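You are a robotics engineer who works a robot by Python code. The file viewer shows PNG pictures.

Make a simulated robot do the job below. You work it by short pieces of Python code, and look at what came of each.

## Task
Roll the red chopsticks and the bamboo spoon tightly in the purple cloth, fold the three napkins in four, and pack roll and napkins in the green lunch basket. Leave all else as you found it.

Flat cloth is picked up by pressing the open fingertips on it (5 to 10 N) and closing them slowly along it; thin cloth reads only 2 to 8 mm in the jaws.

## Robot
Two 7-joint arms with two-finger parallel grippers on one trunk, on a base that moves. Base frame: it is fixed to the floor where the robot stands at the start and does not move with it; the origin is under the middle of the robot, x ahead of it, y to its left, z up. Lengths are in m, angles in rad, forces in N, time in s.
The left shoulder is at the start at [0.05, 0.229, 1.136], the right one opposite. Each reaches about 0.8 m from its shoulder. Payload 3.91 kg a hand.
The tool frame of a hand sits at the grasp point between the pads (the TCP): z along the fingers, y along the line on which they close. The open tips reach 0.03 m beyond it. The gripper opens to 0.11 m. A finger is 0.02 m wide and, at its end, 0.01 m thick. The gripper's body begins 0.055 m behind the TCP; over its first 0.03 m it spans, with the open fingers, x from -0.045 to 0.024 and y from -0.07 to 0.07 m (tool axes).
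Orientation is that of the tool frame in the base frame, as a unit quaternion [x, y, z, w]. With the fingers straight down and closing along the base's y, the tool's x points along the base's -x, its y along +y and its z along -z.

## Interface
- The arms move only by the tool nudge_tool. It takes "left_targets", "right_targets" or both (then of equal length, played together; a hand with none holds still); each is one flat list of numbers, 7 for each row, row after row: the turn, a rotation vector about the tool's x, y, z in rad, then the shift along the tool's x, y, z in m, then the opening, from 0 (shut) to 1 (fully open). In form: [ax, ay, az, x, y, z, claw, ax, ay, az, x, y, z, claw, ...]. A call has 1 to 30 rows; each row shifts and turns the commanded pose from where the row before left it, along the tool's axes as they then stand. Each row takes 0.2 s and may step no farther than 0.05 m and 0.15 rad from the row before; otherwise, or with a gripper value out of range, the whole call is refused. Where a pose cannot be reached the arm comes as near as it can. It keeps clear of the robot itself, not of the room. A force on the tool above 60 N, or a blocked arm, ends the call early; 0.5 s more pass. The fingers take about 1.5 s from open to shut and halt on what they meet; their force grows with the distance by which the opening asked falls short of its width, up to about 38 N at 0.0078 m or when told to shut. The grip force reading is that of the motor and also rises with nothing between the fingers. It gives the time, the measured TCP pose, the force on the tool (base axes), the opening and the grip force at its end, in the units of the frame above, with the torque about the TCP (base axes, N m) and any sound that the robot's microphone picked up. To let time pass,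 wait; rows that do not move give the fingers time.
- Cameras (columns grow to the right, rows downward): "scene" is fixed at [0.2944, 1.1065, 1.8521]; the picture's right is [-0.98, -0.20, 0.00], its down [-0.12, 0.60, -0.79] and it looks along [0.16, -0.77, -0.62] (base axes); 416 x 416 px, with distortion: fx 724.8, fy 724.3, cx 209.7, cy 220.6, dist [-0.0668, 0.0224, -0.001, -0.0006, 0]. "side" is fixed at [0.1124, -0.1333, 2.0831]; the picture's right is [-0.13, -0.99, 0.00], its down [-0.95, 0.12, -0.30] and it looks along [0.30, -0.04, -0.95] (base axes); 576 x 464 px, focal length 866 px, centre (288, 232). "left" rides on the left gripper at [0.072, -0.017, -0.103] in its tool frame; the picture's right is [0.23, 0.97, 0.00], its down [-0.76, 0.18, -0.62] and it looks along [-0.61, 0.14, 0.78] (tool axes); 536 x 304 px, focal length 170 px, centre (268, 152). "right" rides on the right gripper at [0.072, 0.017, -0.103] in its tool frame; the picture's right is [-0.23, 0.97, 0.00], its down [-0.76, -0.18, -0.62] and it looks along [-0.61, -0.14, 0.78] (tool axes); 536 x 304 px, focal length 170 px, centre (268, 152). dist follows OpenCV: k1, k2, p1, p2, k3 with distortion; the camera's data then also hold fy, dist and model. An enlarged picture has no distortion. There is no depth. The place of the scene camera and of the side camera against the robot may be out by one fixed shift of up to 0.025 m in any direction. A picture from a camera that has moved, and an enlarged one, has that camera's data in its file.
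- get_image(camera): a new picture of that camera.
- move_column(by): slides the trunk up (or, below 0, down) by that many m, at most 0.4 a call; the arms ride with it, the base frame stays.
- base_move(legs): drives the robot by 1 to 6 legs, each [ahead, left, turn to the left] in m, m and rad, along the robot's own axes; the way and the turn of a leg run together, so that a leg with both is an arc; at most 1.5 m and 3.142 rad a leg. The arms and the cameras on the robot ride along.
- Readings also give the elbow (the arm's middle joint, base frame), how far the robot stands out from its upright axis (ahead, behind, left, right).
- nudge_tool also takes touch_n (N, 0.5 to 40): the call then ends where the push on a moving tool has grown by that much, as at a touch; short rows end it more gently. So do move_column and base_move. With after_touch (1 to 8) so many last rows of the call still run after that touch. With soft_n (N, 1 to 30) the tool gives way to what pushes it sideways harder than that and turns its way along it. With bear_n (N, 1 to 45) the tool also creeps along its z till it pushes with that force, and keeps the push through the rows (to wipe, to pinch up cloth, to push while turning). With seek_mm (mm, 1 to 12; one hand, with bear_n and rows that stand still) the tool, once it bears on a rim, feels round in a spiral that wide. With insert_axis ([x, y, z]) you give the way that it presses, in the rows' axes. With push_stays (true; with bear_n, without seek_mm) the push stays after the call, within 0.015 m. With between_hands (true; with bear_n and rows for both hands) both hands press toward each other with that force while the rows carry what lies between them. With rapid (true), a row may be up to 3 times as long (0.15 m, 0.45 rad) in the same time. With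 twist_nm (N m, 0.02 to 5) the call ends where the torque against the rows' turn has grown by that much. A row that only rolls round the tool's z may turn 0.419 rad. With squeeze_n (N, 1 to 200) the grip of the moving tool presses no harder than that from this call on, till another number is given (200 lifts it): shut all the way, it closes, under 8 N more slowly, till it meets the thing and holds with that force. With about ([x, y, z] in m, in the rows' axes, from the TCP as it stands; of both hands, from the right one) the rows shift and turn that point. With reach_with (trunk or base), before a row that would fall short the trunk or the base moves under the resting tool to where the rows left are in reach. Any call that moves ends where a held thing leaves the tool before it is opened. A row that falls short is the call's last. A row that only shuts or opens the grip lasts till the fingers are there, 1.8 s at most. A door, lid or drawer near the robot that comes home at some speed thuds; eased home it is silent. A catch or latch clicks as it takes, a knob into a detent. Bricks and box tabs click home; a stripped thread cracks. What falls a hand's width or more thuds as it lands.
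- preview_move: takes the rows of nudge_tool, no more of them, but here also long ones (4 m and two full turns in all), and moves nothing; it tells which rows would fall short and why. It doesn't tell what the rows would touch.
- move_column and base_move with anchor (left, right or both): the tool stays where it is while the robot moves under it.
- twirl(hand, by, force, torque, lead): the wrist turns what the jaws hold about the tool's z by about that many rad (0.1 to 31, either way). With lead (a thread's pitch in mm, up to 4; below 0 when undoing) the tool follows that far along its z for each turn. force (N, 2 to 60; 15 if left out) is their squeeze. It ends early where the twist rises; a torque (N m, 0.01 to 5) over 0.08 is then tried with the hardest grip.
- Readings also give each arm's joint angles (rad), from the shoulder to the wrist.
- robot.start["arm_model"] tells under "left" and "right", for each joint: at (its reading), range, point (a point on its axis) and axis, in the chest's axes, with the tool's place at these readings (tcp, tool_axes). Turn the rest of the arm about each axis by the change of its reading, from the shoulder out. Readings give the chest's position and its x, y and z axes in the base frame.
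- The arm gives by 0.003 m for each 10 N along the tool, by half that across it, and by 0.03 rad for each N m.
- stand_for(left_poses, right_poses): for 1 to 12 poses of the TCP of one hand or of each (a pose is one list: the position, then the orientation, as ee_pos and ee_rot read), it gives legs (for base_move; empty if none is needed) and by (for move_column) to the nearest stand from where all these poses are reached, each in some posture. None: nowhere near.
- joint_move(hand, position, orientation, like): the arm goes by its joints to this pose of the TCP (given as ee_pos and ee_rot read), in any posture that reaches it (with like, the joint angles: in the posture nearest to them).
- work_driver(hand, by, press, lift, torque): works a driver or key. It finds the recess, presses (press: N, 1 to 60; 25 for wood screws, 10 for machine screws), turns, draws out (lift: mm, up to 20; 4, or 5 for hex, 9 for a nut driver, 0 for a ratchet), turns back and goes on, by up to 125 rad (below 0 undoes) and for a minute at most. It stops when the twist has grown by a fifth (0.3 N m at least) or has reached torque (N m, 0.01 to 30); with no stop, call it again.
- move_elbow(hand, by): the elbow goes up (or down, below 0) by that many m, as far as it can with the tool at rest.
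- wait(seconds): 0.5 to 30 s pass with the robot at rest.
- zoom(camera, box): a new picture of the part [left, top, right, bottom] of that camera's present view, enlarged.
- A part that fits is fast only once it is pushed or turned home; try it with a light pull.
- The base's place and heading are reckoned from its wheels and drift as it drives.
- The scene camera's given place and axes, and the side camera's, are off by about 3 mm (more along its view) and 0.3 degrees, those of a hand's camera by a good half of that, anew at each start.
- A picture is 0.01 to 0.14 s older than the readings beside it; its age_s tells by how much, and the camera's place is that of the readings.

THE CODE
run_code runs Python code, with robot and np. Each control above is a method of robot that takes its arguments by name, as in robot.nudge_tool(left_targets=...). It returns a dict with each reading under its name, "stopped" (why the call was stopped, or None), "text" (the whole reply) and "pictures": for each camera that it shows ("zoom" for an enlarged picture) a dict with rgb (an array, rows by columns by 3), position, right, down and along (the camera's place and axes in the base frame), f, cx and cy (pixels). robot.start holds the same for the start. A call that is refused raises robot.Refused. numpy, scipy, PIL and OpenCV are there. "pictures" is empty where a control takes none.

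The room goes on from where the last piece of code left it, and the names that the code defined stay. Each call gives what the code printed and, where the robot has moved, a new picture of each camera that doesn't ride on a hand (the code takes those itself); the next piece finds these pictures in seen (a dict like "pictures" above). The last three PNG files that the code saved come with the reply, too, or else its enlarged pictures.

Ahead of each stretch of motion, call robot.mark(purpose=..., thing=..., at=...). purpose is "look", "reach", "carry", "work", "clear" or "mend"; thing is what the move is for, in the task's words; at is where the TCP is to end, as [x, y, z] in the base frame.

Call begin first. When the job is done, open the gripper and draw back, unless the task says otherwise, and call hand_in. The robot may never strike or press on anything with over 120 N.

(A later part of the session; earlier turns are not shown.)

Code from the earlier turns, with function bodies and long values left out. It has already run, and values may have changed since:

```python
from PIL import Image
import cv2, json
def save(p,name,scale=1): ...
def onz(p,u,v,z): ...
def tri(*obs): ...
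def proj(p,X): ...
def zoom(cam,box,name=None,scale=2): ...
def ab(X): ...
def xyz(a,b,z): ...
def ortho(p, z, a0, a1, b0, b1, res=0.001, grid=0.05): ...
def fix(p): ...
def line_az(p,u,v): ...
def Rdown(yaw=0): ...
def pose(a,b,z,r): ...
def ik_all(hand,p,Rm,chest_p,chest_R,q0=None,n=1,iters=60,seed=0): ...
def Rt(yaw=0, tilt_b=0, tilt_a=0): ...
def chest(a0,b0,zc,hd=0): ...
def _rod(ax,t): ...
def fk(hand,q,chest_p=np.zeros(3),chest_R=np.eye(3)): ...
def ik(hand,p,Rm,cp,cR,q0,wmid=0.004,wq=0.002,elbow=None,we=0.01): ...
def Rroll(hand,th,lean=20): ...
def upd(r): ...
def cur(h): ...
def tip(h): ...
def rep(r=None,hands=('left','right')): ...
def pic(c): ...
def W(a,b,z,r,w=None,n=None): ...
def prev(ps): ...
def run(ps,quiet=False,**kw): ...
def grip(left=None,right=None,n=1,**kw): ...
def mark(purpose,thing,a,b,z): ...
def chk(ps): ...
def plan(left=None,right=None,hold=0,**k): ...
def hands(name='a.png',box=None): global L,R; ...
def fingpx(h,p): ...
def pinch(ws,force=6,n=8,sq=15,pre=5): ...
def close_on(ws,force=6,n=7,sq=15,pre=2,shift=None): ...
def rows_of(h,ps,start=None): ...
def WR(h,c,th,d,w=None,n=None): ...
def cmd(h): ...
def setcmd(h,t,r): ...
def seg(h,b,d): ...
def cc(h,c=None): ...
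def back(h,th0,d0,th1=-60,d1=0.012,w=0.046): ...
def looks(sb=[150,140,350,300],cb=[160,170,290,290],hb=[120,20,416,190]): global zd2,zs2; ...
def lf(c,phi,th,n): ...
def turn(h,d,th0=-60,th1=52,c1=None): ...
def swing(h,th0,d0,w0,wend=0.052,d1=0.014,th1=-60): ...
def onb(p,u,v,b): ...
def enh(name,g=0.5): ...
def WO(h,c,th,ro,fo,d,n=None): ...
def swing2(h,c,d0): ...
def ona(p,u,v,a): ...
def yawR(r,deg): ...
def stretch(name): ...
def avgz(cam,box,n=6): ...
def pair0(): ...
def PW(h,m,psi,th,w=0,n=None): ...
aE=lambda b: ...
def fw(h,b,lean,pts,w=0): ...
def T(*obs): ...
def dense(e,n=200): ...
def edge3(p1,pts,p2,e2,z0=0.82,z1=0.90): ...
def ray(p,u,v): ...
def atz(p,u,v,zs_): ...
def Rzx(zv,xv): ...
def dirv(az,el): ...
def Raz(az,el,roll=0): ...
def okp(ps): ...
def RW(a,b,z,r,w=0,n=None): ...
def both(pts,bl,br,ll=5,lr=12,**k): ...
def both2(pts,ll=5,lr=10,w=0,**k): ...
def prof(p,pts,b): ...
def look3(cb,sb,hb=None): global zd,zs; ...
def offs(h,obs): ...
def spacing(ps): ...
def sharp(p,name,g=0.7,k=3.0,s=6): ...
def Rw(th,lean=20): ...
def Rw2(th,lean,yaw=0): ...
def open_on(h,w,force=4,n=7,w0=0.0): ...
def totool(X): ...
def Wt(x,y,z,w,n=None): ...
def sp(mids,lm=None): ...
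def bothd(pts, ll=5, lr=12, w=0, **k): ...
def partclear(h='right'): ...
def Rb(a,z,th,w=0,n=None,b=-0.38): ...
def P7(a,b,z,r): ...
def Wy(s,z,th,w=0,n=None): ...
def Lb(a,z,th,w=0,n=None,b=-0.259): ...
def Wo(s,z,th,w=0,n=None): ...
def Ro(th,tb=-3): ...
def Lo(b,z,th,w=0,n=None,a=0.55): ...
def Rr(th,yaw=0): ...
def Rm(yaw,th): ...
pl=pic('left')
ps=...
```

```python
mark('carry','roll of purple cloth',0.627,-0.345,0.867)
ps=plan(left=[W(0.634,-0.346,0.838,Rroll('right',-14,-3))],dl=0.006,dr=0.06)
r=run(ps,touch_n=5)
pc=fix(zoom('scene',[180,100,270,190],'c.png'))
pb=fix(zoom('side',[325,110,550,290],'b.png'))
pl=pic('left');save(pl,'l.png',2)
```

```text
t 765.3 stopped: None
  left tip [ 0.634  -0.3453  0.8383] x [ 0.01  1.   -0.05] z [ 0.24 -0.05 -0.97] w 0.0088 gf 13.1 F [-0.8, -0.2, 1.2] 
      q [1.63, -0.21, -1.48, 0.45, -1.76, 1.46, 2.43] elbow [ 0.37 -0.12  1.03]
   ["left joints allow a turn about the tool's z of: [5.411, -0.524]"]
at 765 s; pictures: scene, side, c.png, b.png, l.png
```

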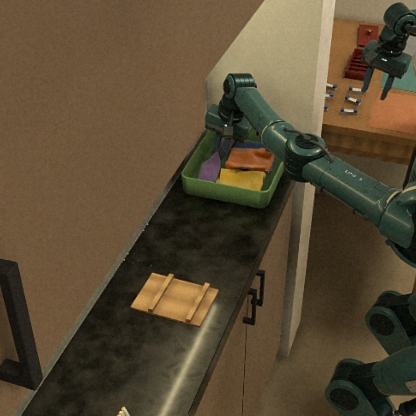

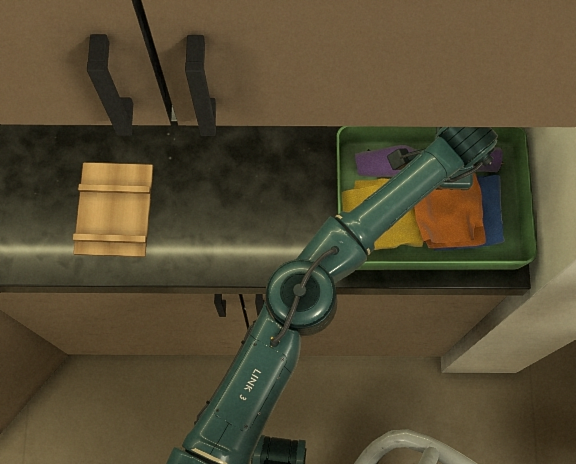

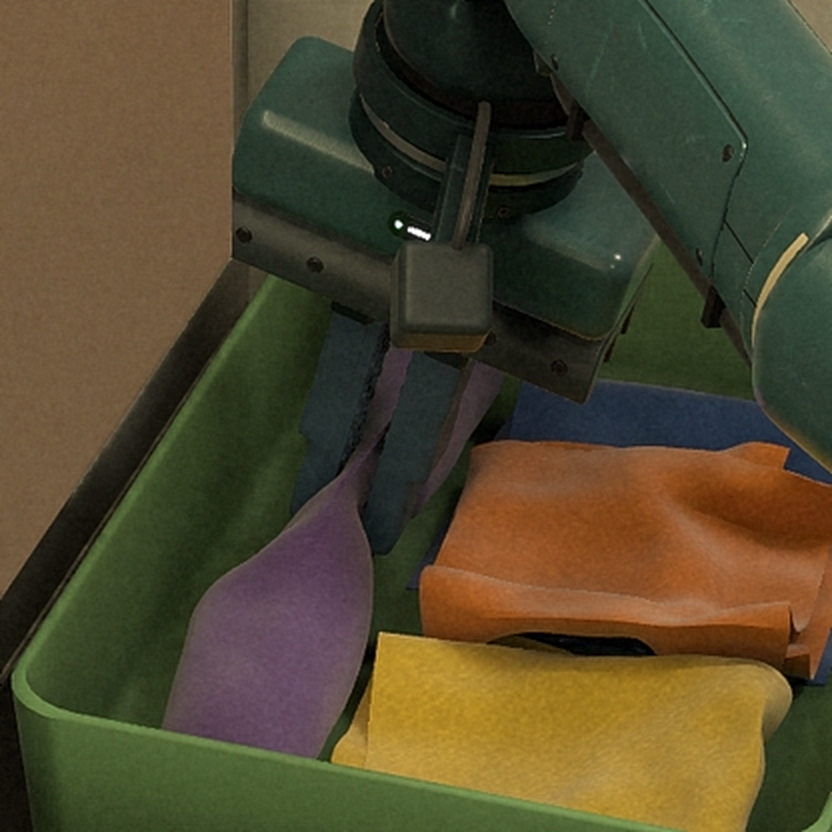

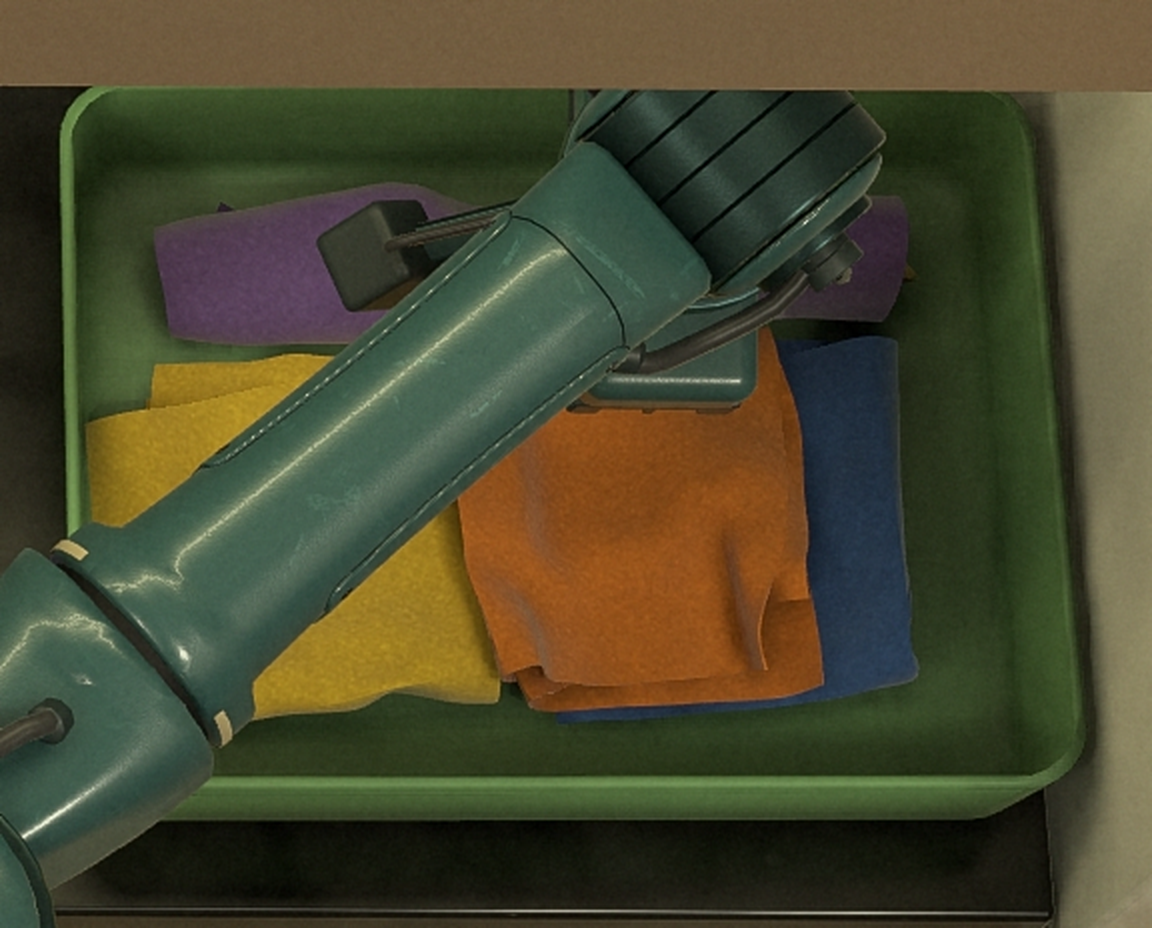

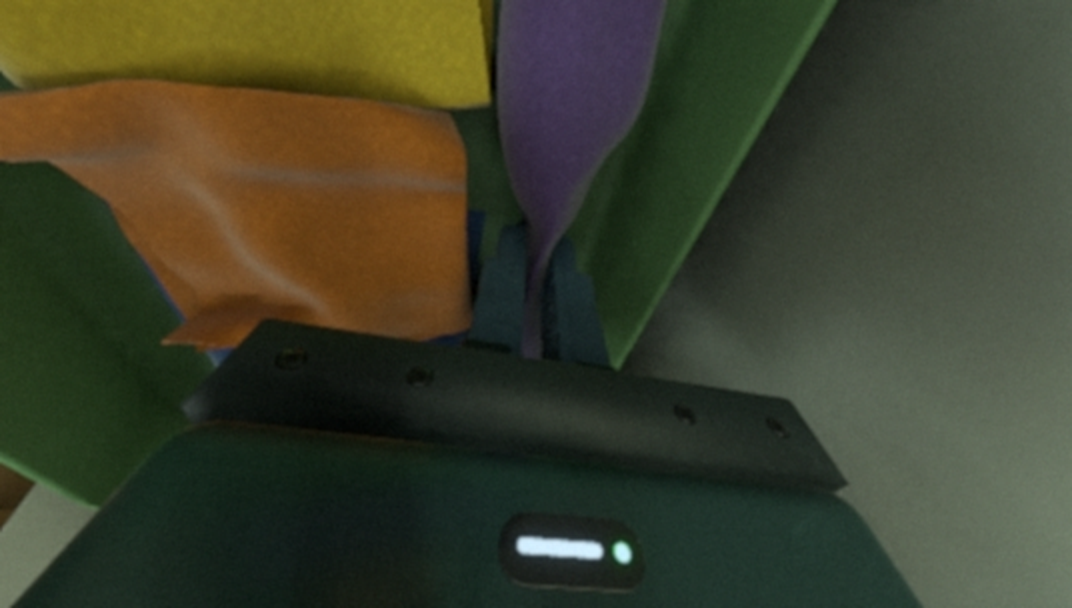

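```python
mark('clear','roll of purple cloth',0.626,-0.344,0.871)
ps=plan(left=[W(0.633,-0.3455,0.842,Rroll('right',-14,-3),0.028)],N=5,hold=1)
print([round(p[2],4) for p in ps['left']])
r=run(ps)
pc=fix(zoom('scene',[180,100,270,190],'c.png'))
pb=fix(zoom('side',[325,110,550,290],'b.png'))
pl=pic('left');save(pl,'l.png',2)
```

```text
[np.float64(0.0027), np.float64(0.01), np.float64(0.018), np.float64(0.0253), np.float64(0.028), np.float64(0.028)]
t 766.6 stopped: None
  left tip [ 0.6338 -0.3453  0.8415] x [ 0.01  1.   -0.05] z [ 0.24 -0.05 -0.97] w 0.0284 gf 0.1 F [-1.2, -0.3, -1.2] 
      q [1.64, -0.21, -1.48, 0.45, -1.76, 1.47, 2.43] elbow [ 0.37 -0.12  1.03]
   ["left joints allow a turn about the tool's z of: [5.411, -0.524]"]
at 767 s; pictures: scene, side, c.png, b.png, l.png
```

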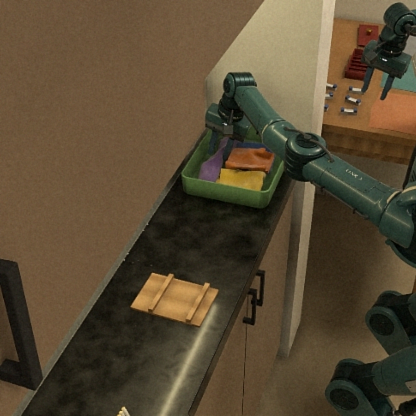

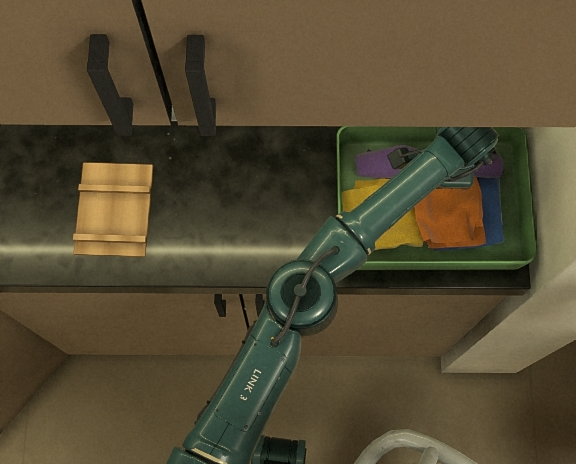

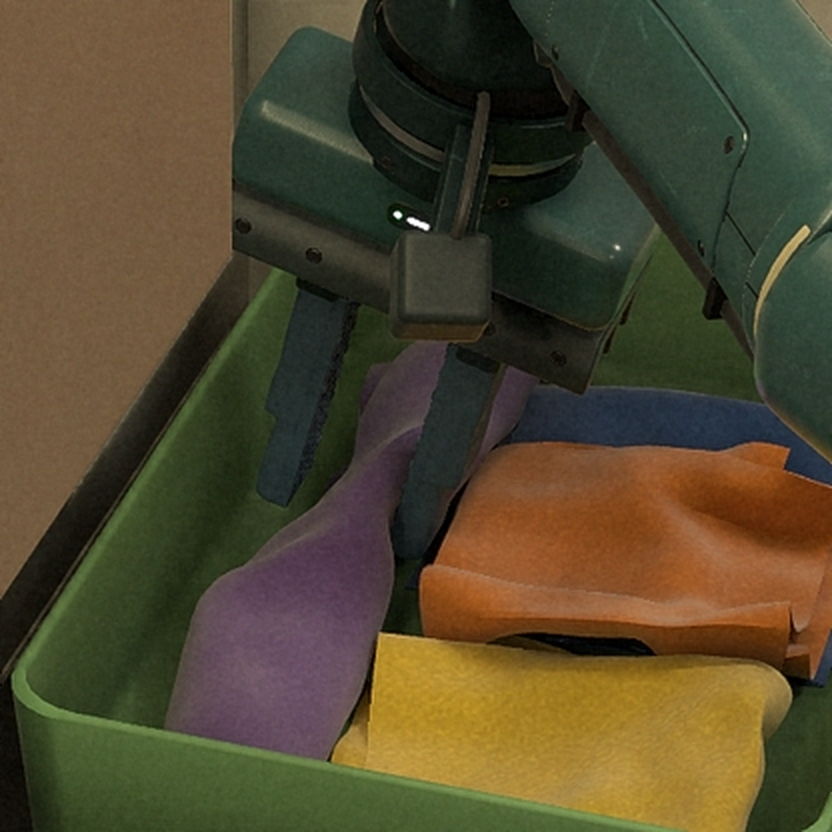

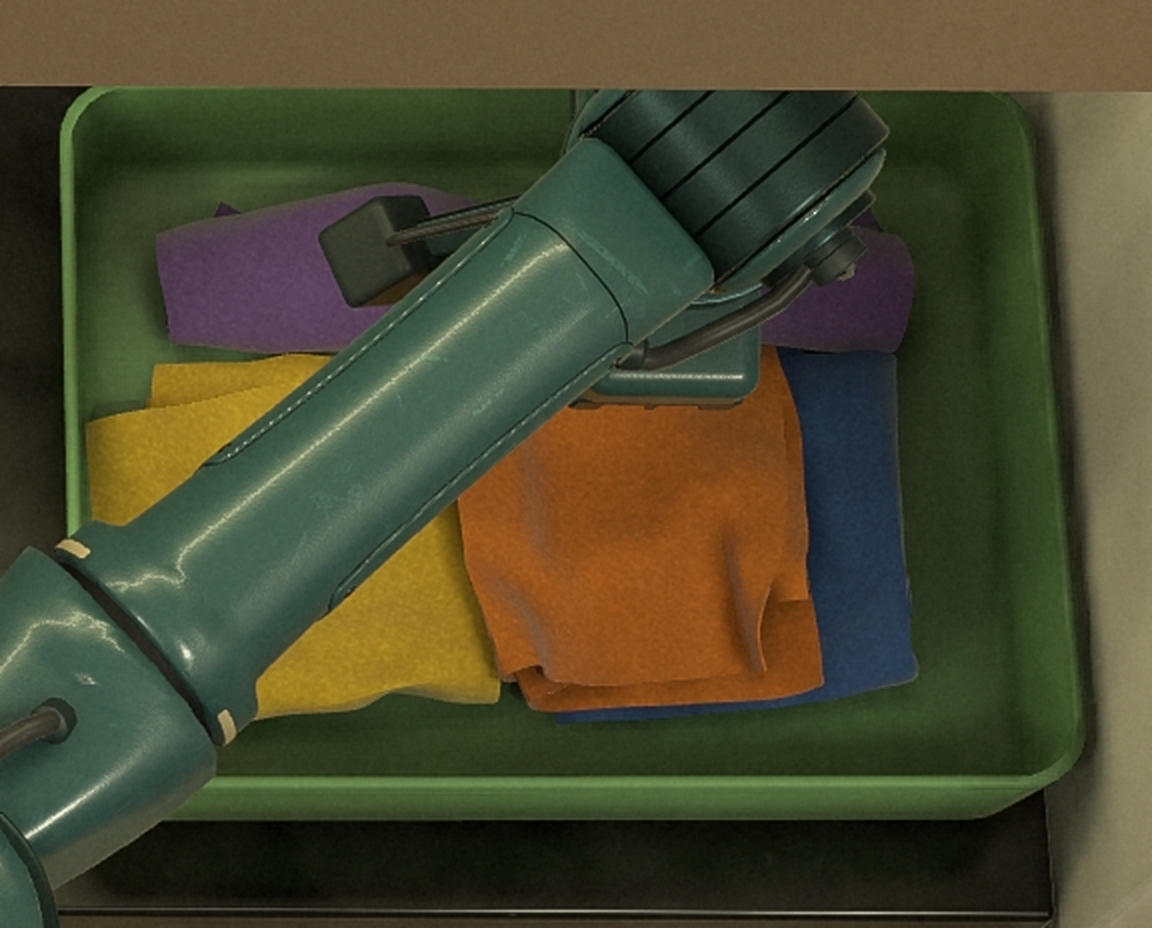

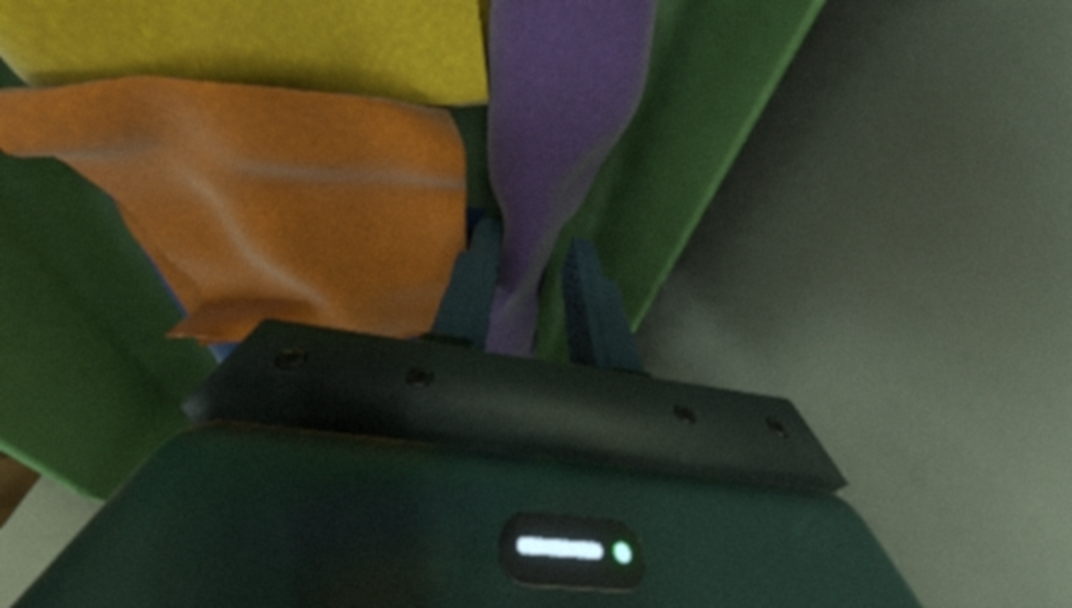

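```python
po=fix(zoom('scene',[235,135,285,185],'o1.png'))
po2=fix(zoom('side',[405,170,505,255],'o2.png'))
```

```text
at 767 s; pictures: o1.png, o2.png
```

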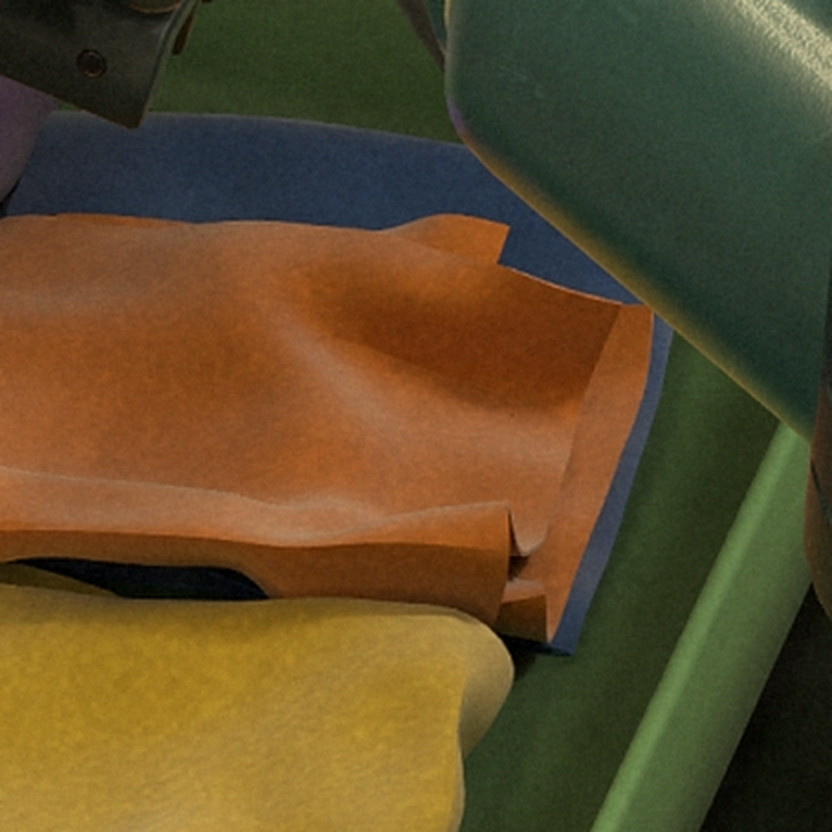

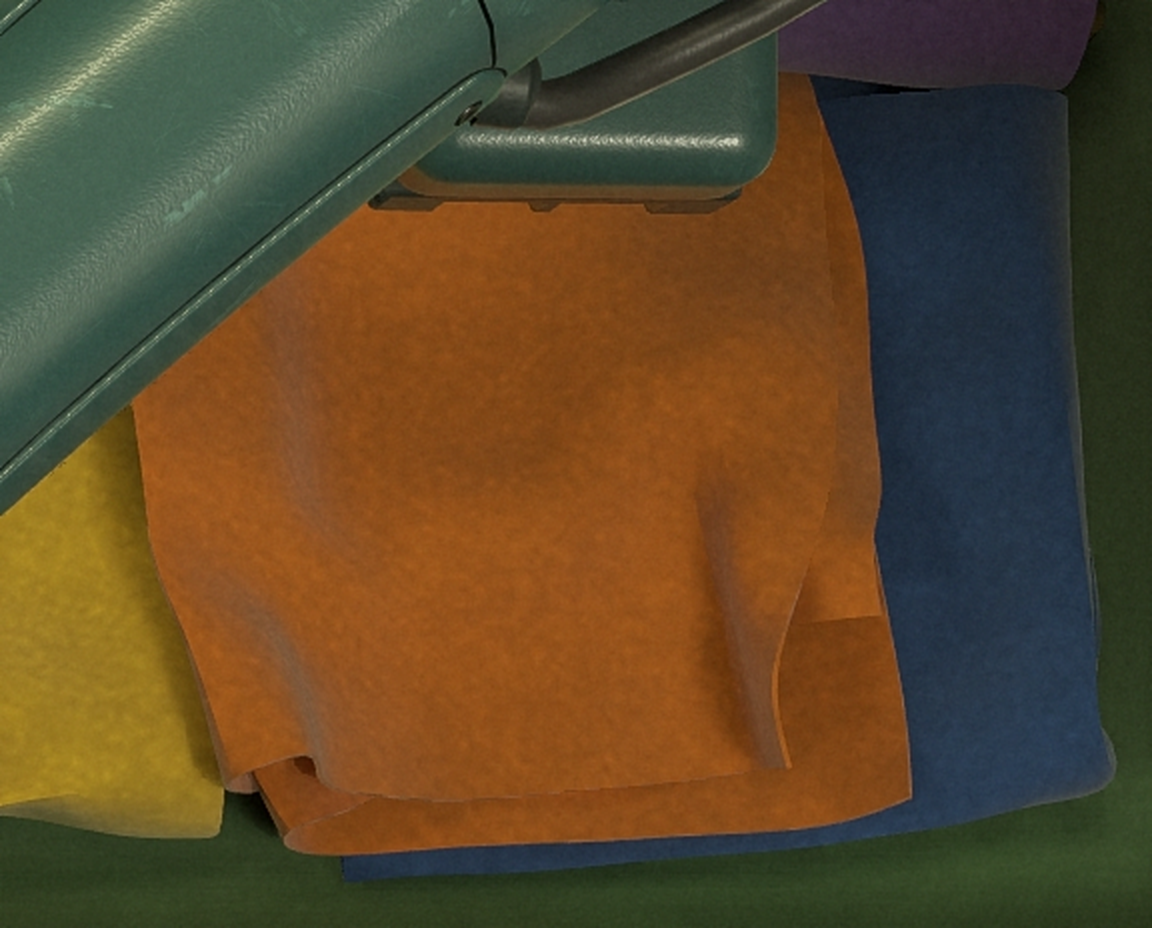

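```python
c1=T((po,620,305),(po2,790,768));c2=T((po,510,225),(po2,880,617));c3=T((po,654,312),(po2,910,798))
print(c1,c2,c3, np.linalg.norm(c1-c2),np.linalg.norm(c1-c3),np.linalg.norm(c2-c3))
print('left ridge',T((po,508,502),(po2,305,757)))
print('edge mid',T((po,572,450),(po2,500,795)),T((po,582,405),(po2,650,783)))
```

```text
[ 0.4982 -0.3804  0.8603] [ 0.5193 -0.3936  0.8625] [ 0.4974 -0.3995  0.8477] 0.02498579596490775 0.022895632771338704 0.02708246665279956
left ridge [ 0.4982 -0.3136  0.8661]
edge mid [ 0.4951 -0.3411  0.8588] [ 0.4988 -0.3629  0.8525]
at 767 s; pictures: none, as the robot has not moved
```

```python
mark('clear','roll of purple cloth',0.598,-0.335,0.957)
ps=plan(left=[W(0.627,-0.3445,0.872,Rroll('right',-15,-3),0.028),W(0.608,-0.338,0.928,Rroll('right',-19,-3),0.034)],dl=0.012)
print(len(ps['left']),okp(ps))
r=run(ps)
pc=fix(zoom('scene',[180,100,270,190],'c.png'))
pb=fix(zoom('side',[325,110,550,290],'b.png'))
pl=pic('left');save(pl,'l.png',2)
```

```text
10 every row is in reach
t 768.9 stopped: None
  left tip [ 0.6077 -0.3381  0.9276] x [ 0.02  1.   -0.04] z [ 0.32 -0.05 -0.94] w 0.0343 gf 0.1 F [-0.8, -0.8, -1.1] 
      q [1.78, -0.07, -1.46, 0.8, -1.76, 1.58, 2.62] elbow [ 0.38 -0.08  1.07]
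   ["left joints allow a turn about the tool's z of: [5.585, -0.349]"]
at 769 s; pictures: scene, side, c.png, b.png, l.png
```

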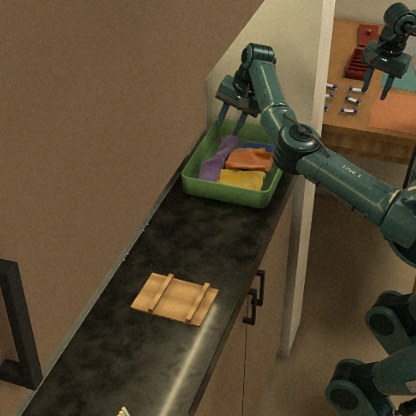

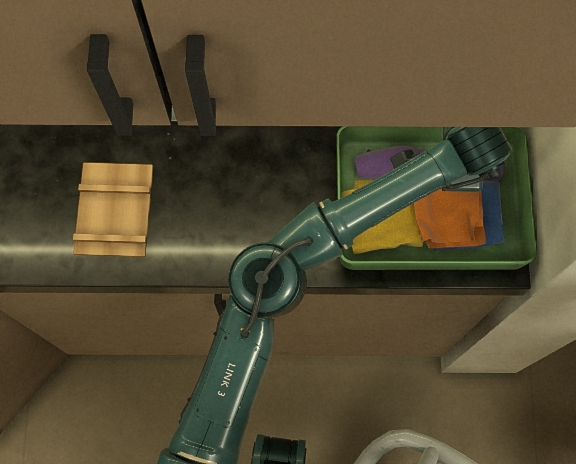

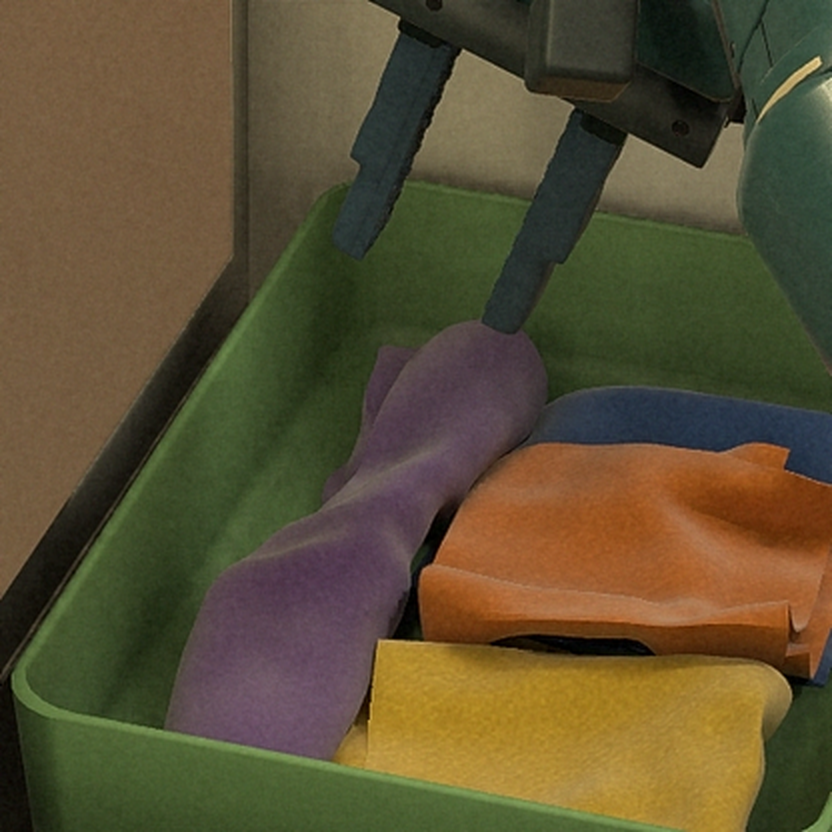

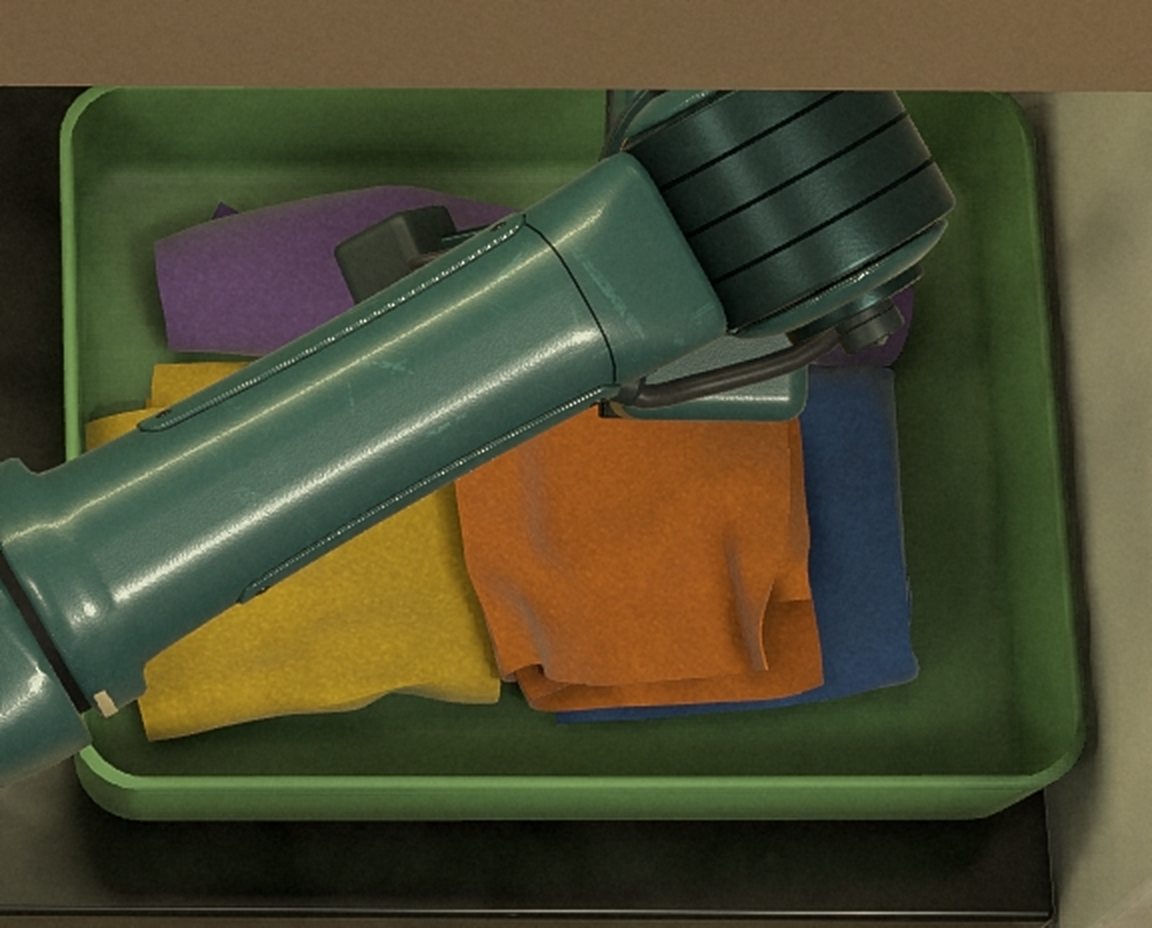

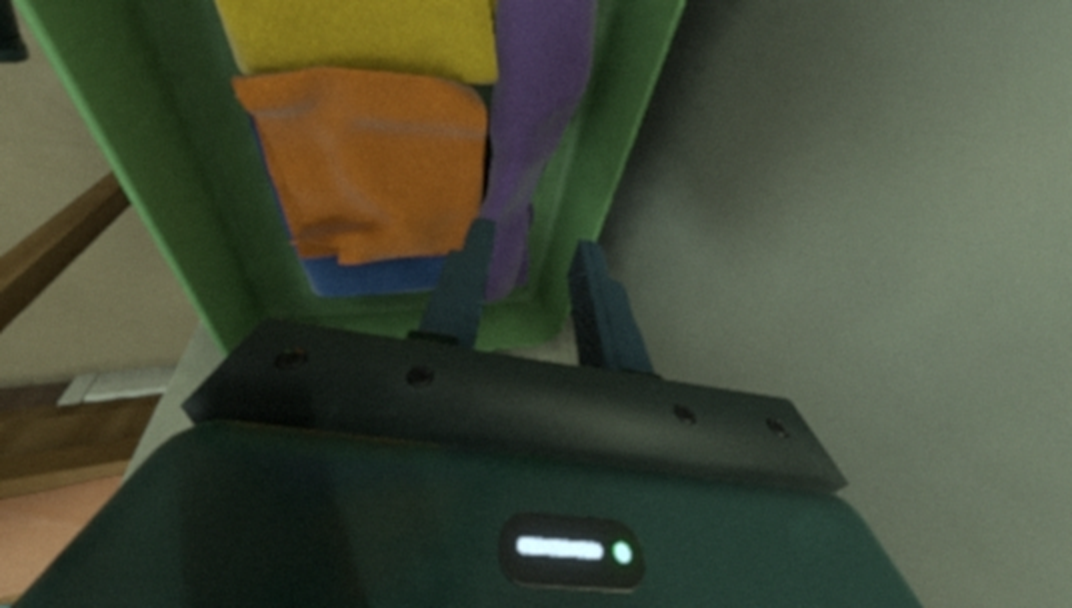

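```python
for yw in(0,-20,20):
  for tgt in[(0.36,-0.06,0.98),(0.38,-0.10,0.98)]:
    ps=plan(left=[W(0.53,-0.26,0.975,yawR(Rroll('right',-17,-1),yw*0.4),0.05),W(*tgt,yawR(Rroll('right',-10,0),yw),0.06)],dl=0.04)
    print(yw,tgt,len(ps['left']),okp(ps)[:300])
```

```text
0 (0.36, -0.06, 0.98) 12 every row is in reach
0 (0.38, -0.1, 0.98) 11 every row is in reach
-20 (0.36, -0.06, 0.98) 12 every row is in reach
-20 (0.38, -0.1, 0.98) 11 every row is in reach
20 (0.36, -0.06, 0.98) 12 left hand would fall short: row 11, 12 (row 11: joint 1, 7 at its end (1 is at the shoulder); short by 0.019 m and 0.017 rad; another posture of the arm reaches the last pose; with reach_with the robot looks for a place from which the rows are in reach)
20 (0.38, -0.1, 0.98) 11 every row is in reach
at 769 s; pictures: scene, side
```

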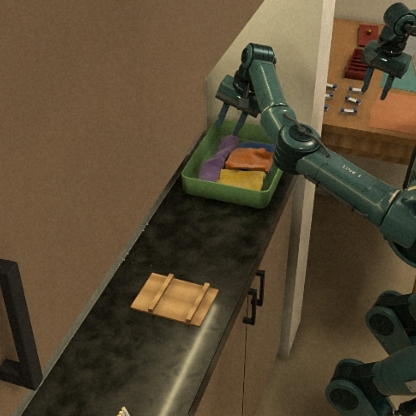

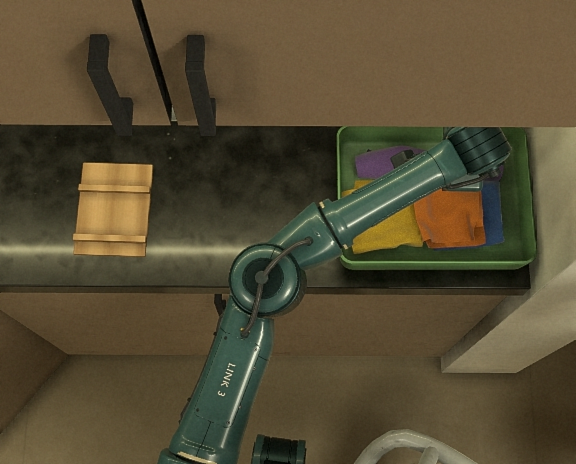

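```python
mark('clear','green lunch basket',0.385,-0.11,1.015)
ps=plan(left=[W(0.535,-0.265,0.975,yawR(Rroll('right',-17,-1),-4),0.05),W(0.39,-0.11,0.985,yawR(Rroll('right',-10,0),-10),0.07)],dl=0.04)
print(len(ps['left']),okp(ps))
r=run(ps)
pc=fix(zoom('scene',[180,110,290,220],'c.png'))
pb=fix(zoom('side',[325,110,550,290],'b.png'))
pr=fix(zoom('side',[345,125,515,205],'r.png'))
```

```text
10 every row is in reach
t 771.3 stopped: None
  left tip [ 0.3898 -0.1095  0.9838] x [ 0.17  0.98 -0.01] z [ 0.17 -0.04 -0.98] w 0.0686 gf 0.0 F [-0.5, 0.2, -0.6] 
      q [2.16, 0.81, -1.55, 2.08, -1.16, 1.7, 2.91] elbow [0.32 0.19 1.14]
   ["left joints allow a turn about the tool's z of: [5.934, -0.175]"]
at 771 s; pictures: scene, side, c.png, b.png, r.png
```

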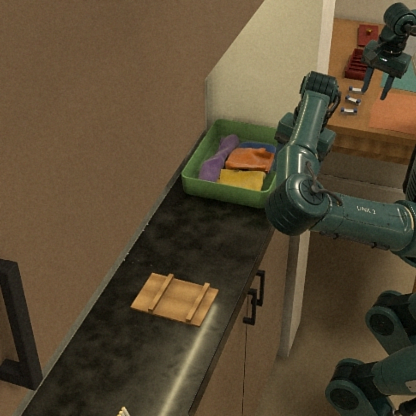

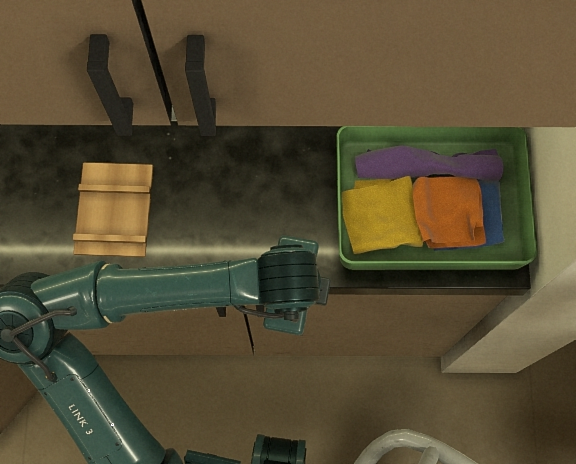

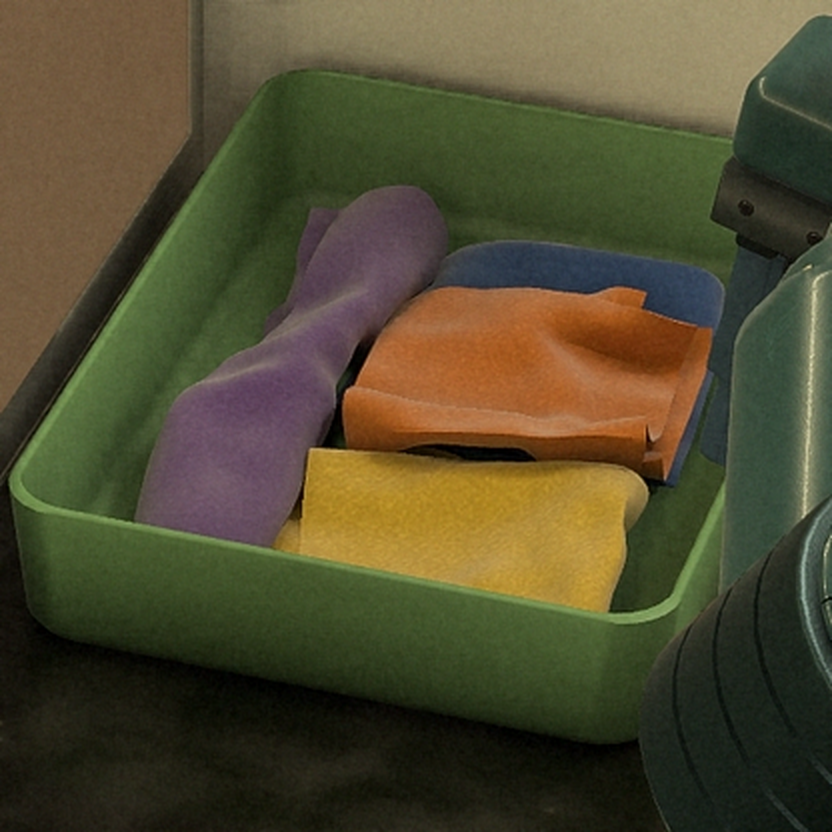

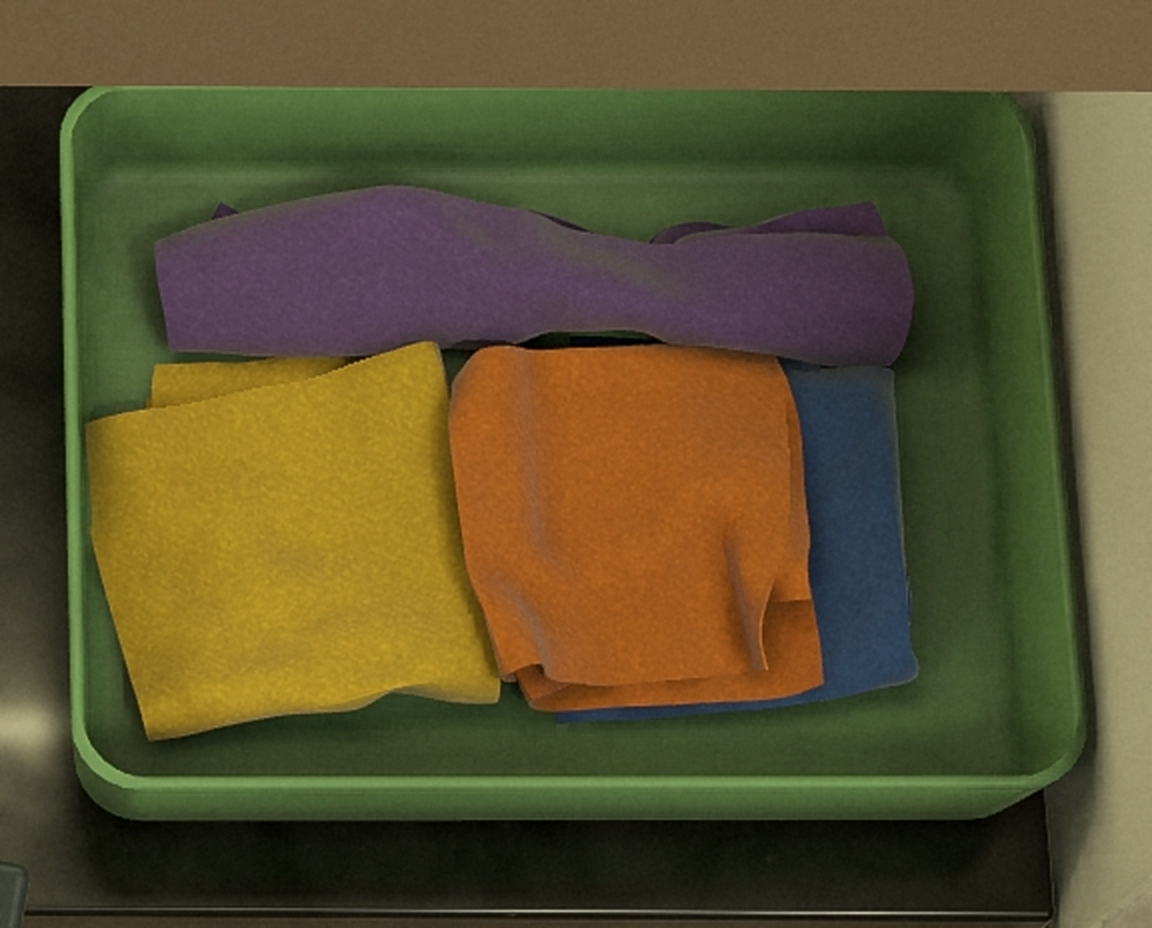

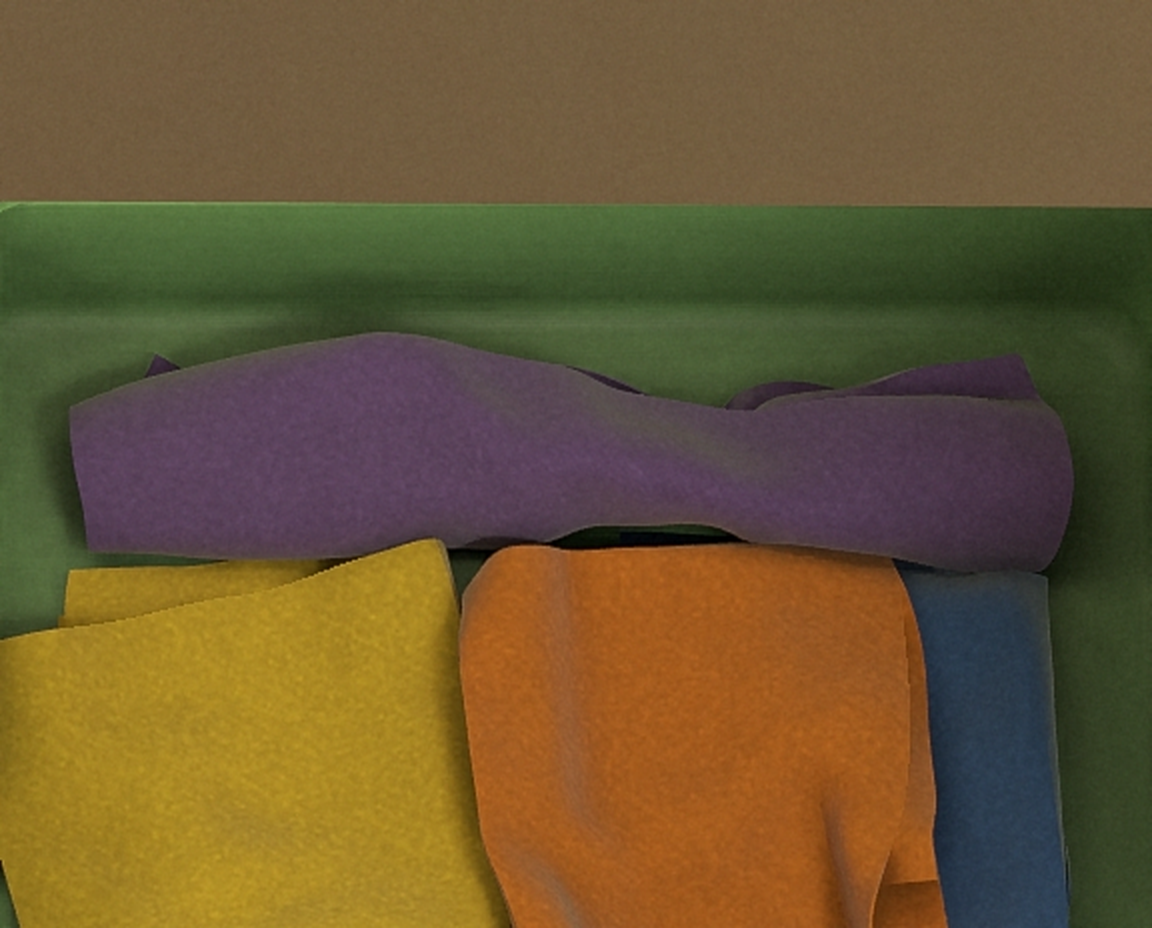

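```python
before=avgz('side',[325,110,550,290],4)
r=upd(robot.wait(seconds=3))
after=avgz('side',[325,110,550,290],4)
d=cv2.GaussianBlur(np.abs(after['rgb']/after['rgb'].mean()-before['rgb']/before['rgb'].mean()).mean(2),(0,0),2)
print('max diff',d.max(),'mean',d.mean())
s0=robot.start['pictures']
n1=robot.get_image(camera='scene')['pictures']['scene'];n2=robot.get_image(camera='side')['pictures']['side']
Image.fromarray(np.hstack([s0['scene']['rgb'],n1['rgb']])).resize((1664,832),Image.LANCZOS).save('cmp1.png')
Image.fromarray(np.hstack([s0['side']['rgb'],n2['rgb']])).resize((1728,696),Image.LANCZOS).save('cmp2.png')
py=avgz('side',[335,160,435,260],6);py['rgb']=np.clip(py['rgb'],0,255).astype(np.uint8);save(py,'y.png',2);py=fix(py)
for u in(90,230,385,550,720,900,1040):
    col=pr['rgb'][:,u//2].astype(int);m=(col[:,2]>col[:,1]+8)&(col[:,0]>col[:,1]+8);v=np.where(m)[0]
    if len(v):print(u,'width',np.round(atz(pr,u,2*v.min(),0.845)[0][0]-atz(pr,u,2*v.max(),0.845)[0][0],4))
print('ends',atz(pr,75,480,0.845),atz(pr,1072,480,0.85))
rep()
```

```text
max diff 0.10463887 mean 0.013483684
90 width 0.0317
230 width 0.0431
385 width 0.0496
550 width 0.0402
720 width 0.0264
900 width 0.0426
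1040 width 0.0273
ends [array([ 0.6206, -0.2085,  0.845 ])] [array([ 0.6186, -0.4342,  0.85  ])]
t 774.3 stopped: None
  left tip [ 0.3903 -0.1098  0.9839] x [ 0.17  0.98 -0.  ] z [ 0.17 -0.04 -0.98] w 0.0686 gf 0.0 F [-0.6, 0.0, -0.5] 
      q [2.16, 0.8, -1.55, 2.08, -1.16, 1.7, 2.9] elbow [0.32 0.19 1.14]
  right tip [ 0.2902 -0.5675  0.9609] x [ 0.21  0.98 -0.03] z [ 0.16 -0.07 -0.98] w 0.0409 gf 0.1 F [0.9, 0.4, -0.5] 
      q [2.5, 1.25, -1.99, 2.14, -1.24, 1.73, -0.7] elbow [ 0.02 -0.72  1.09]
at 774 s; pictures: scene, side, cmp1.png, cmp2.png, y.png
```

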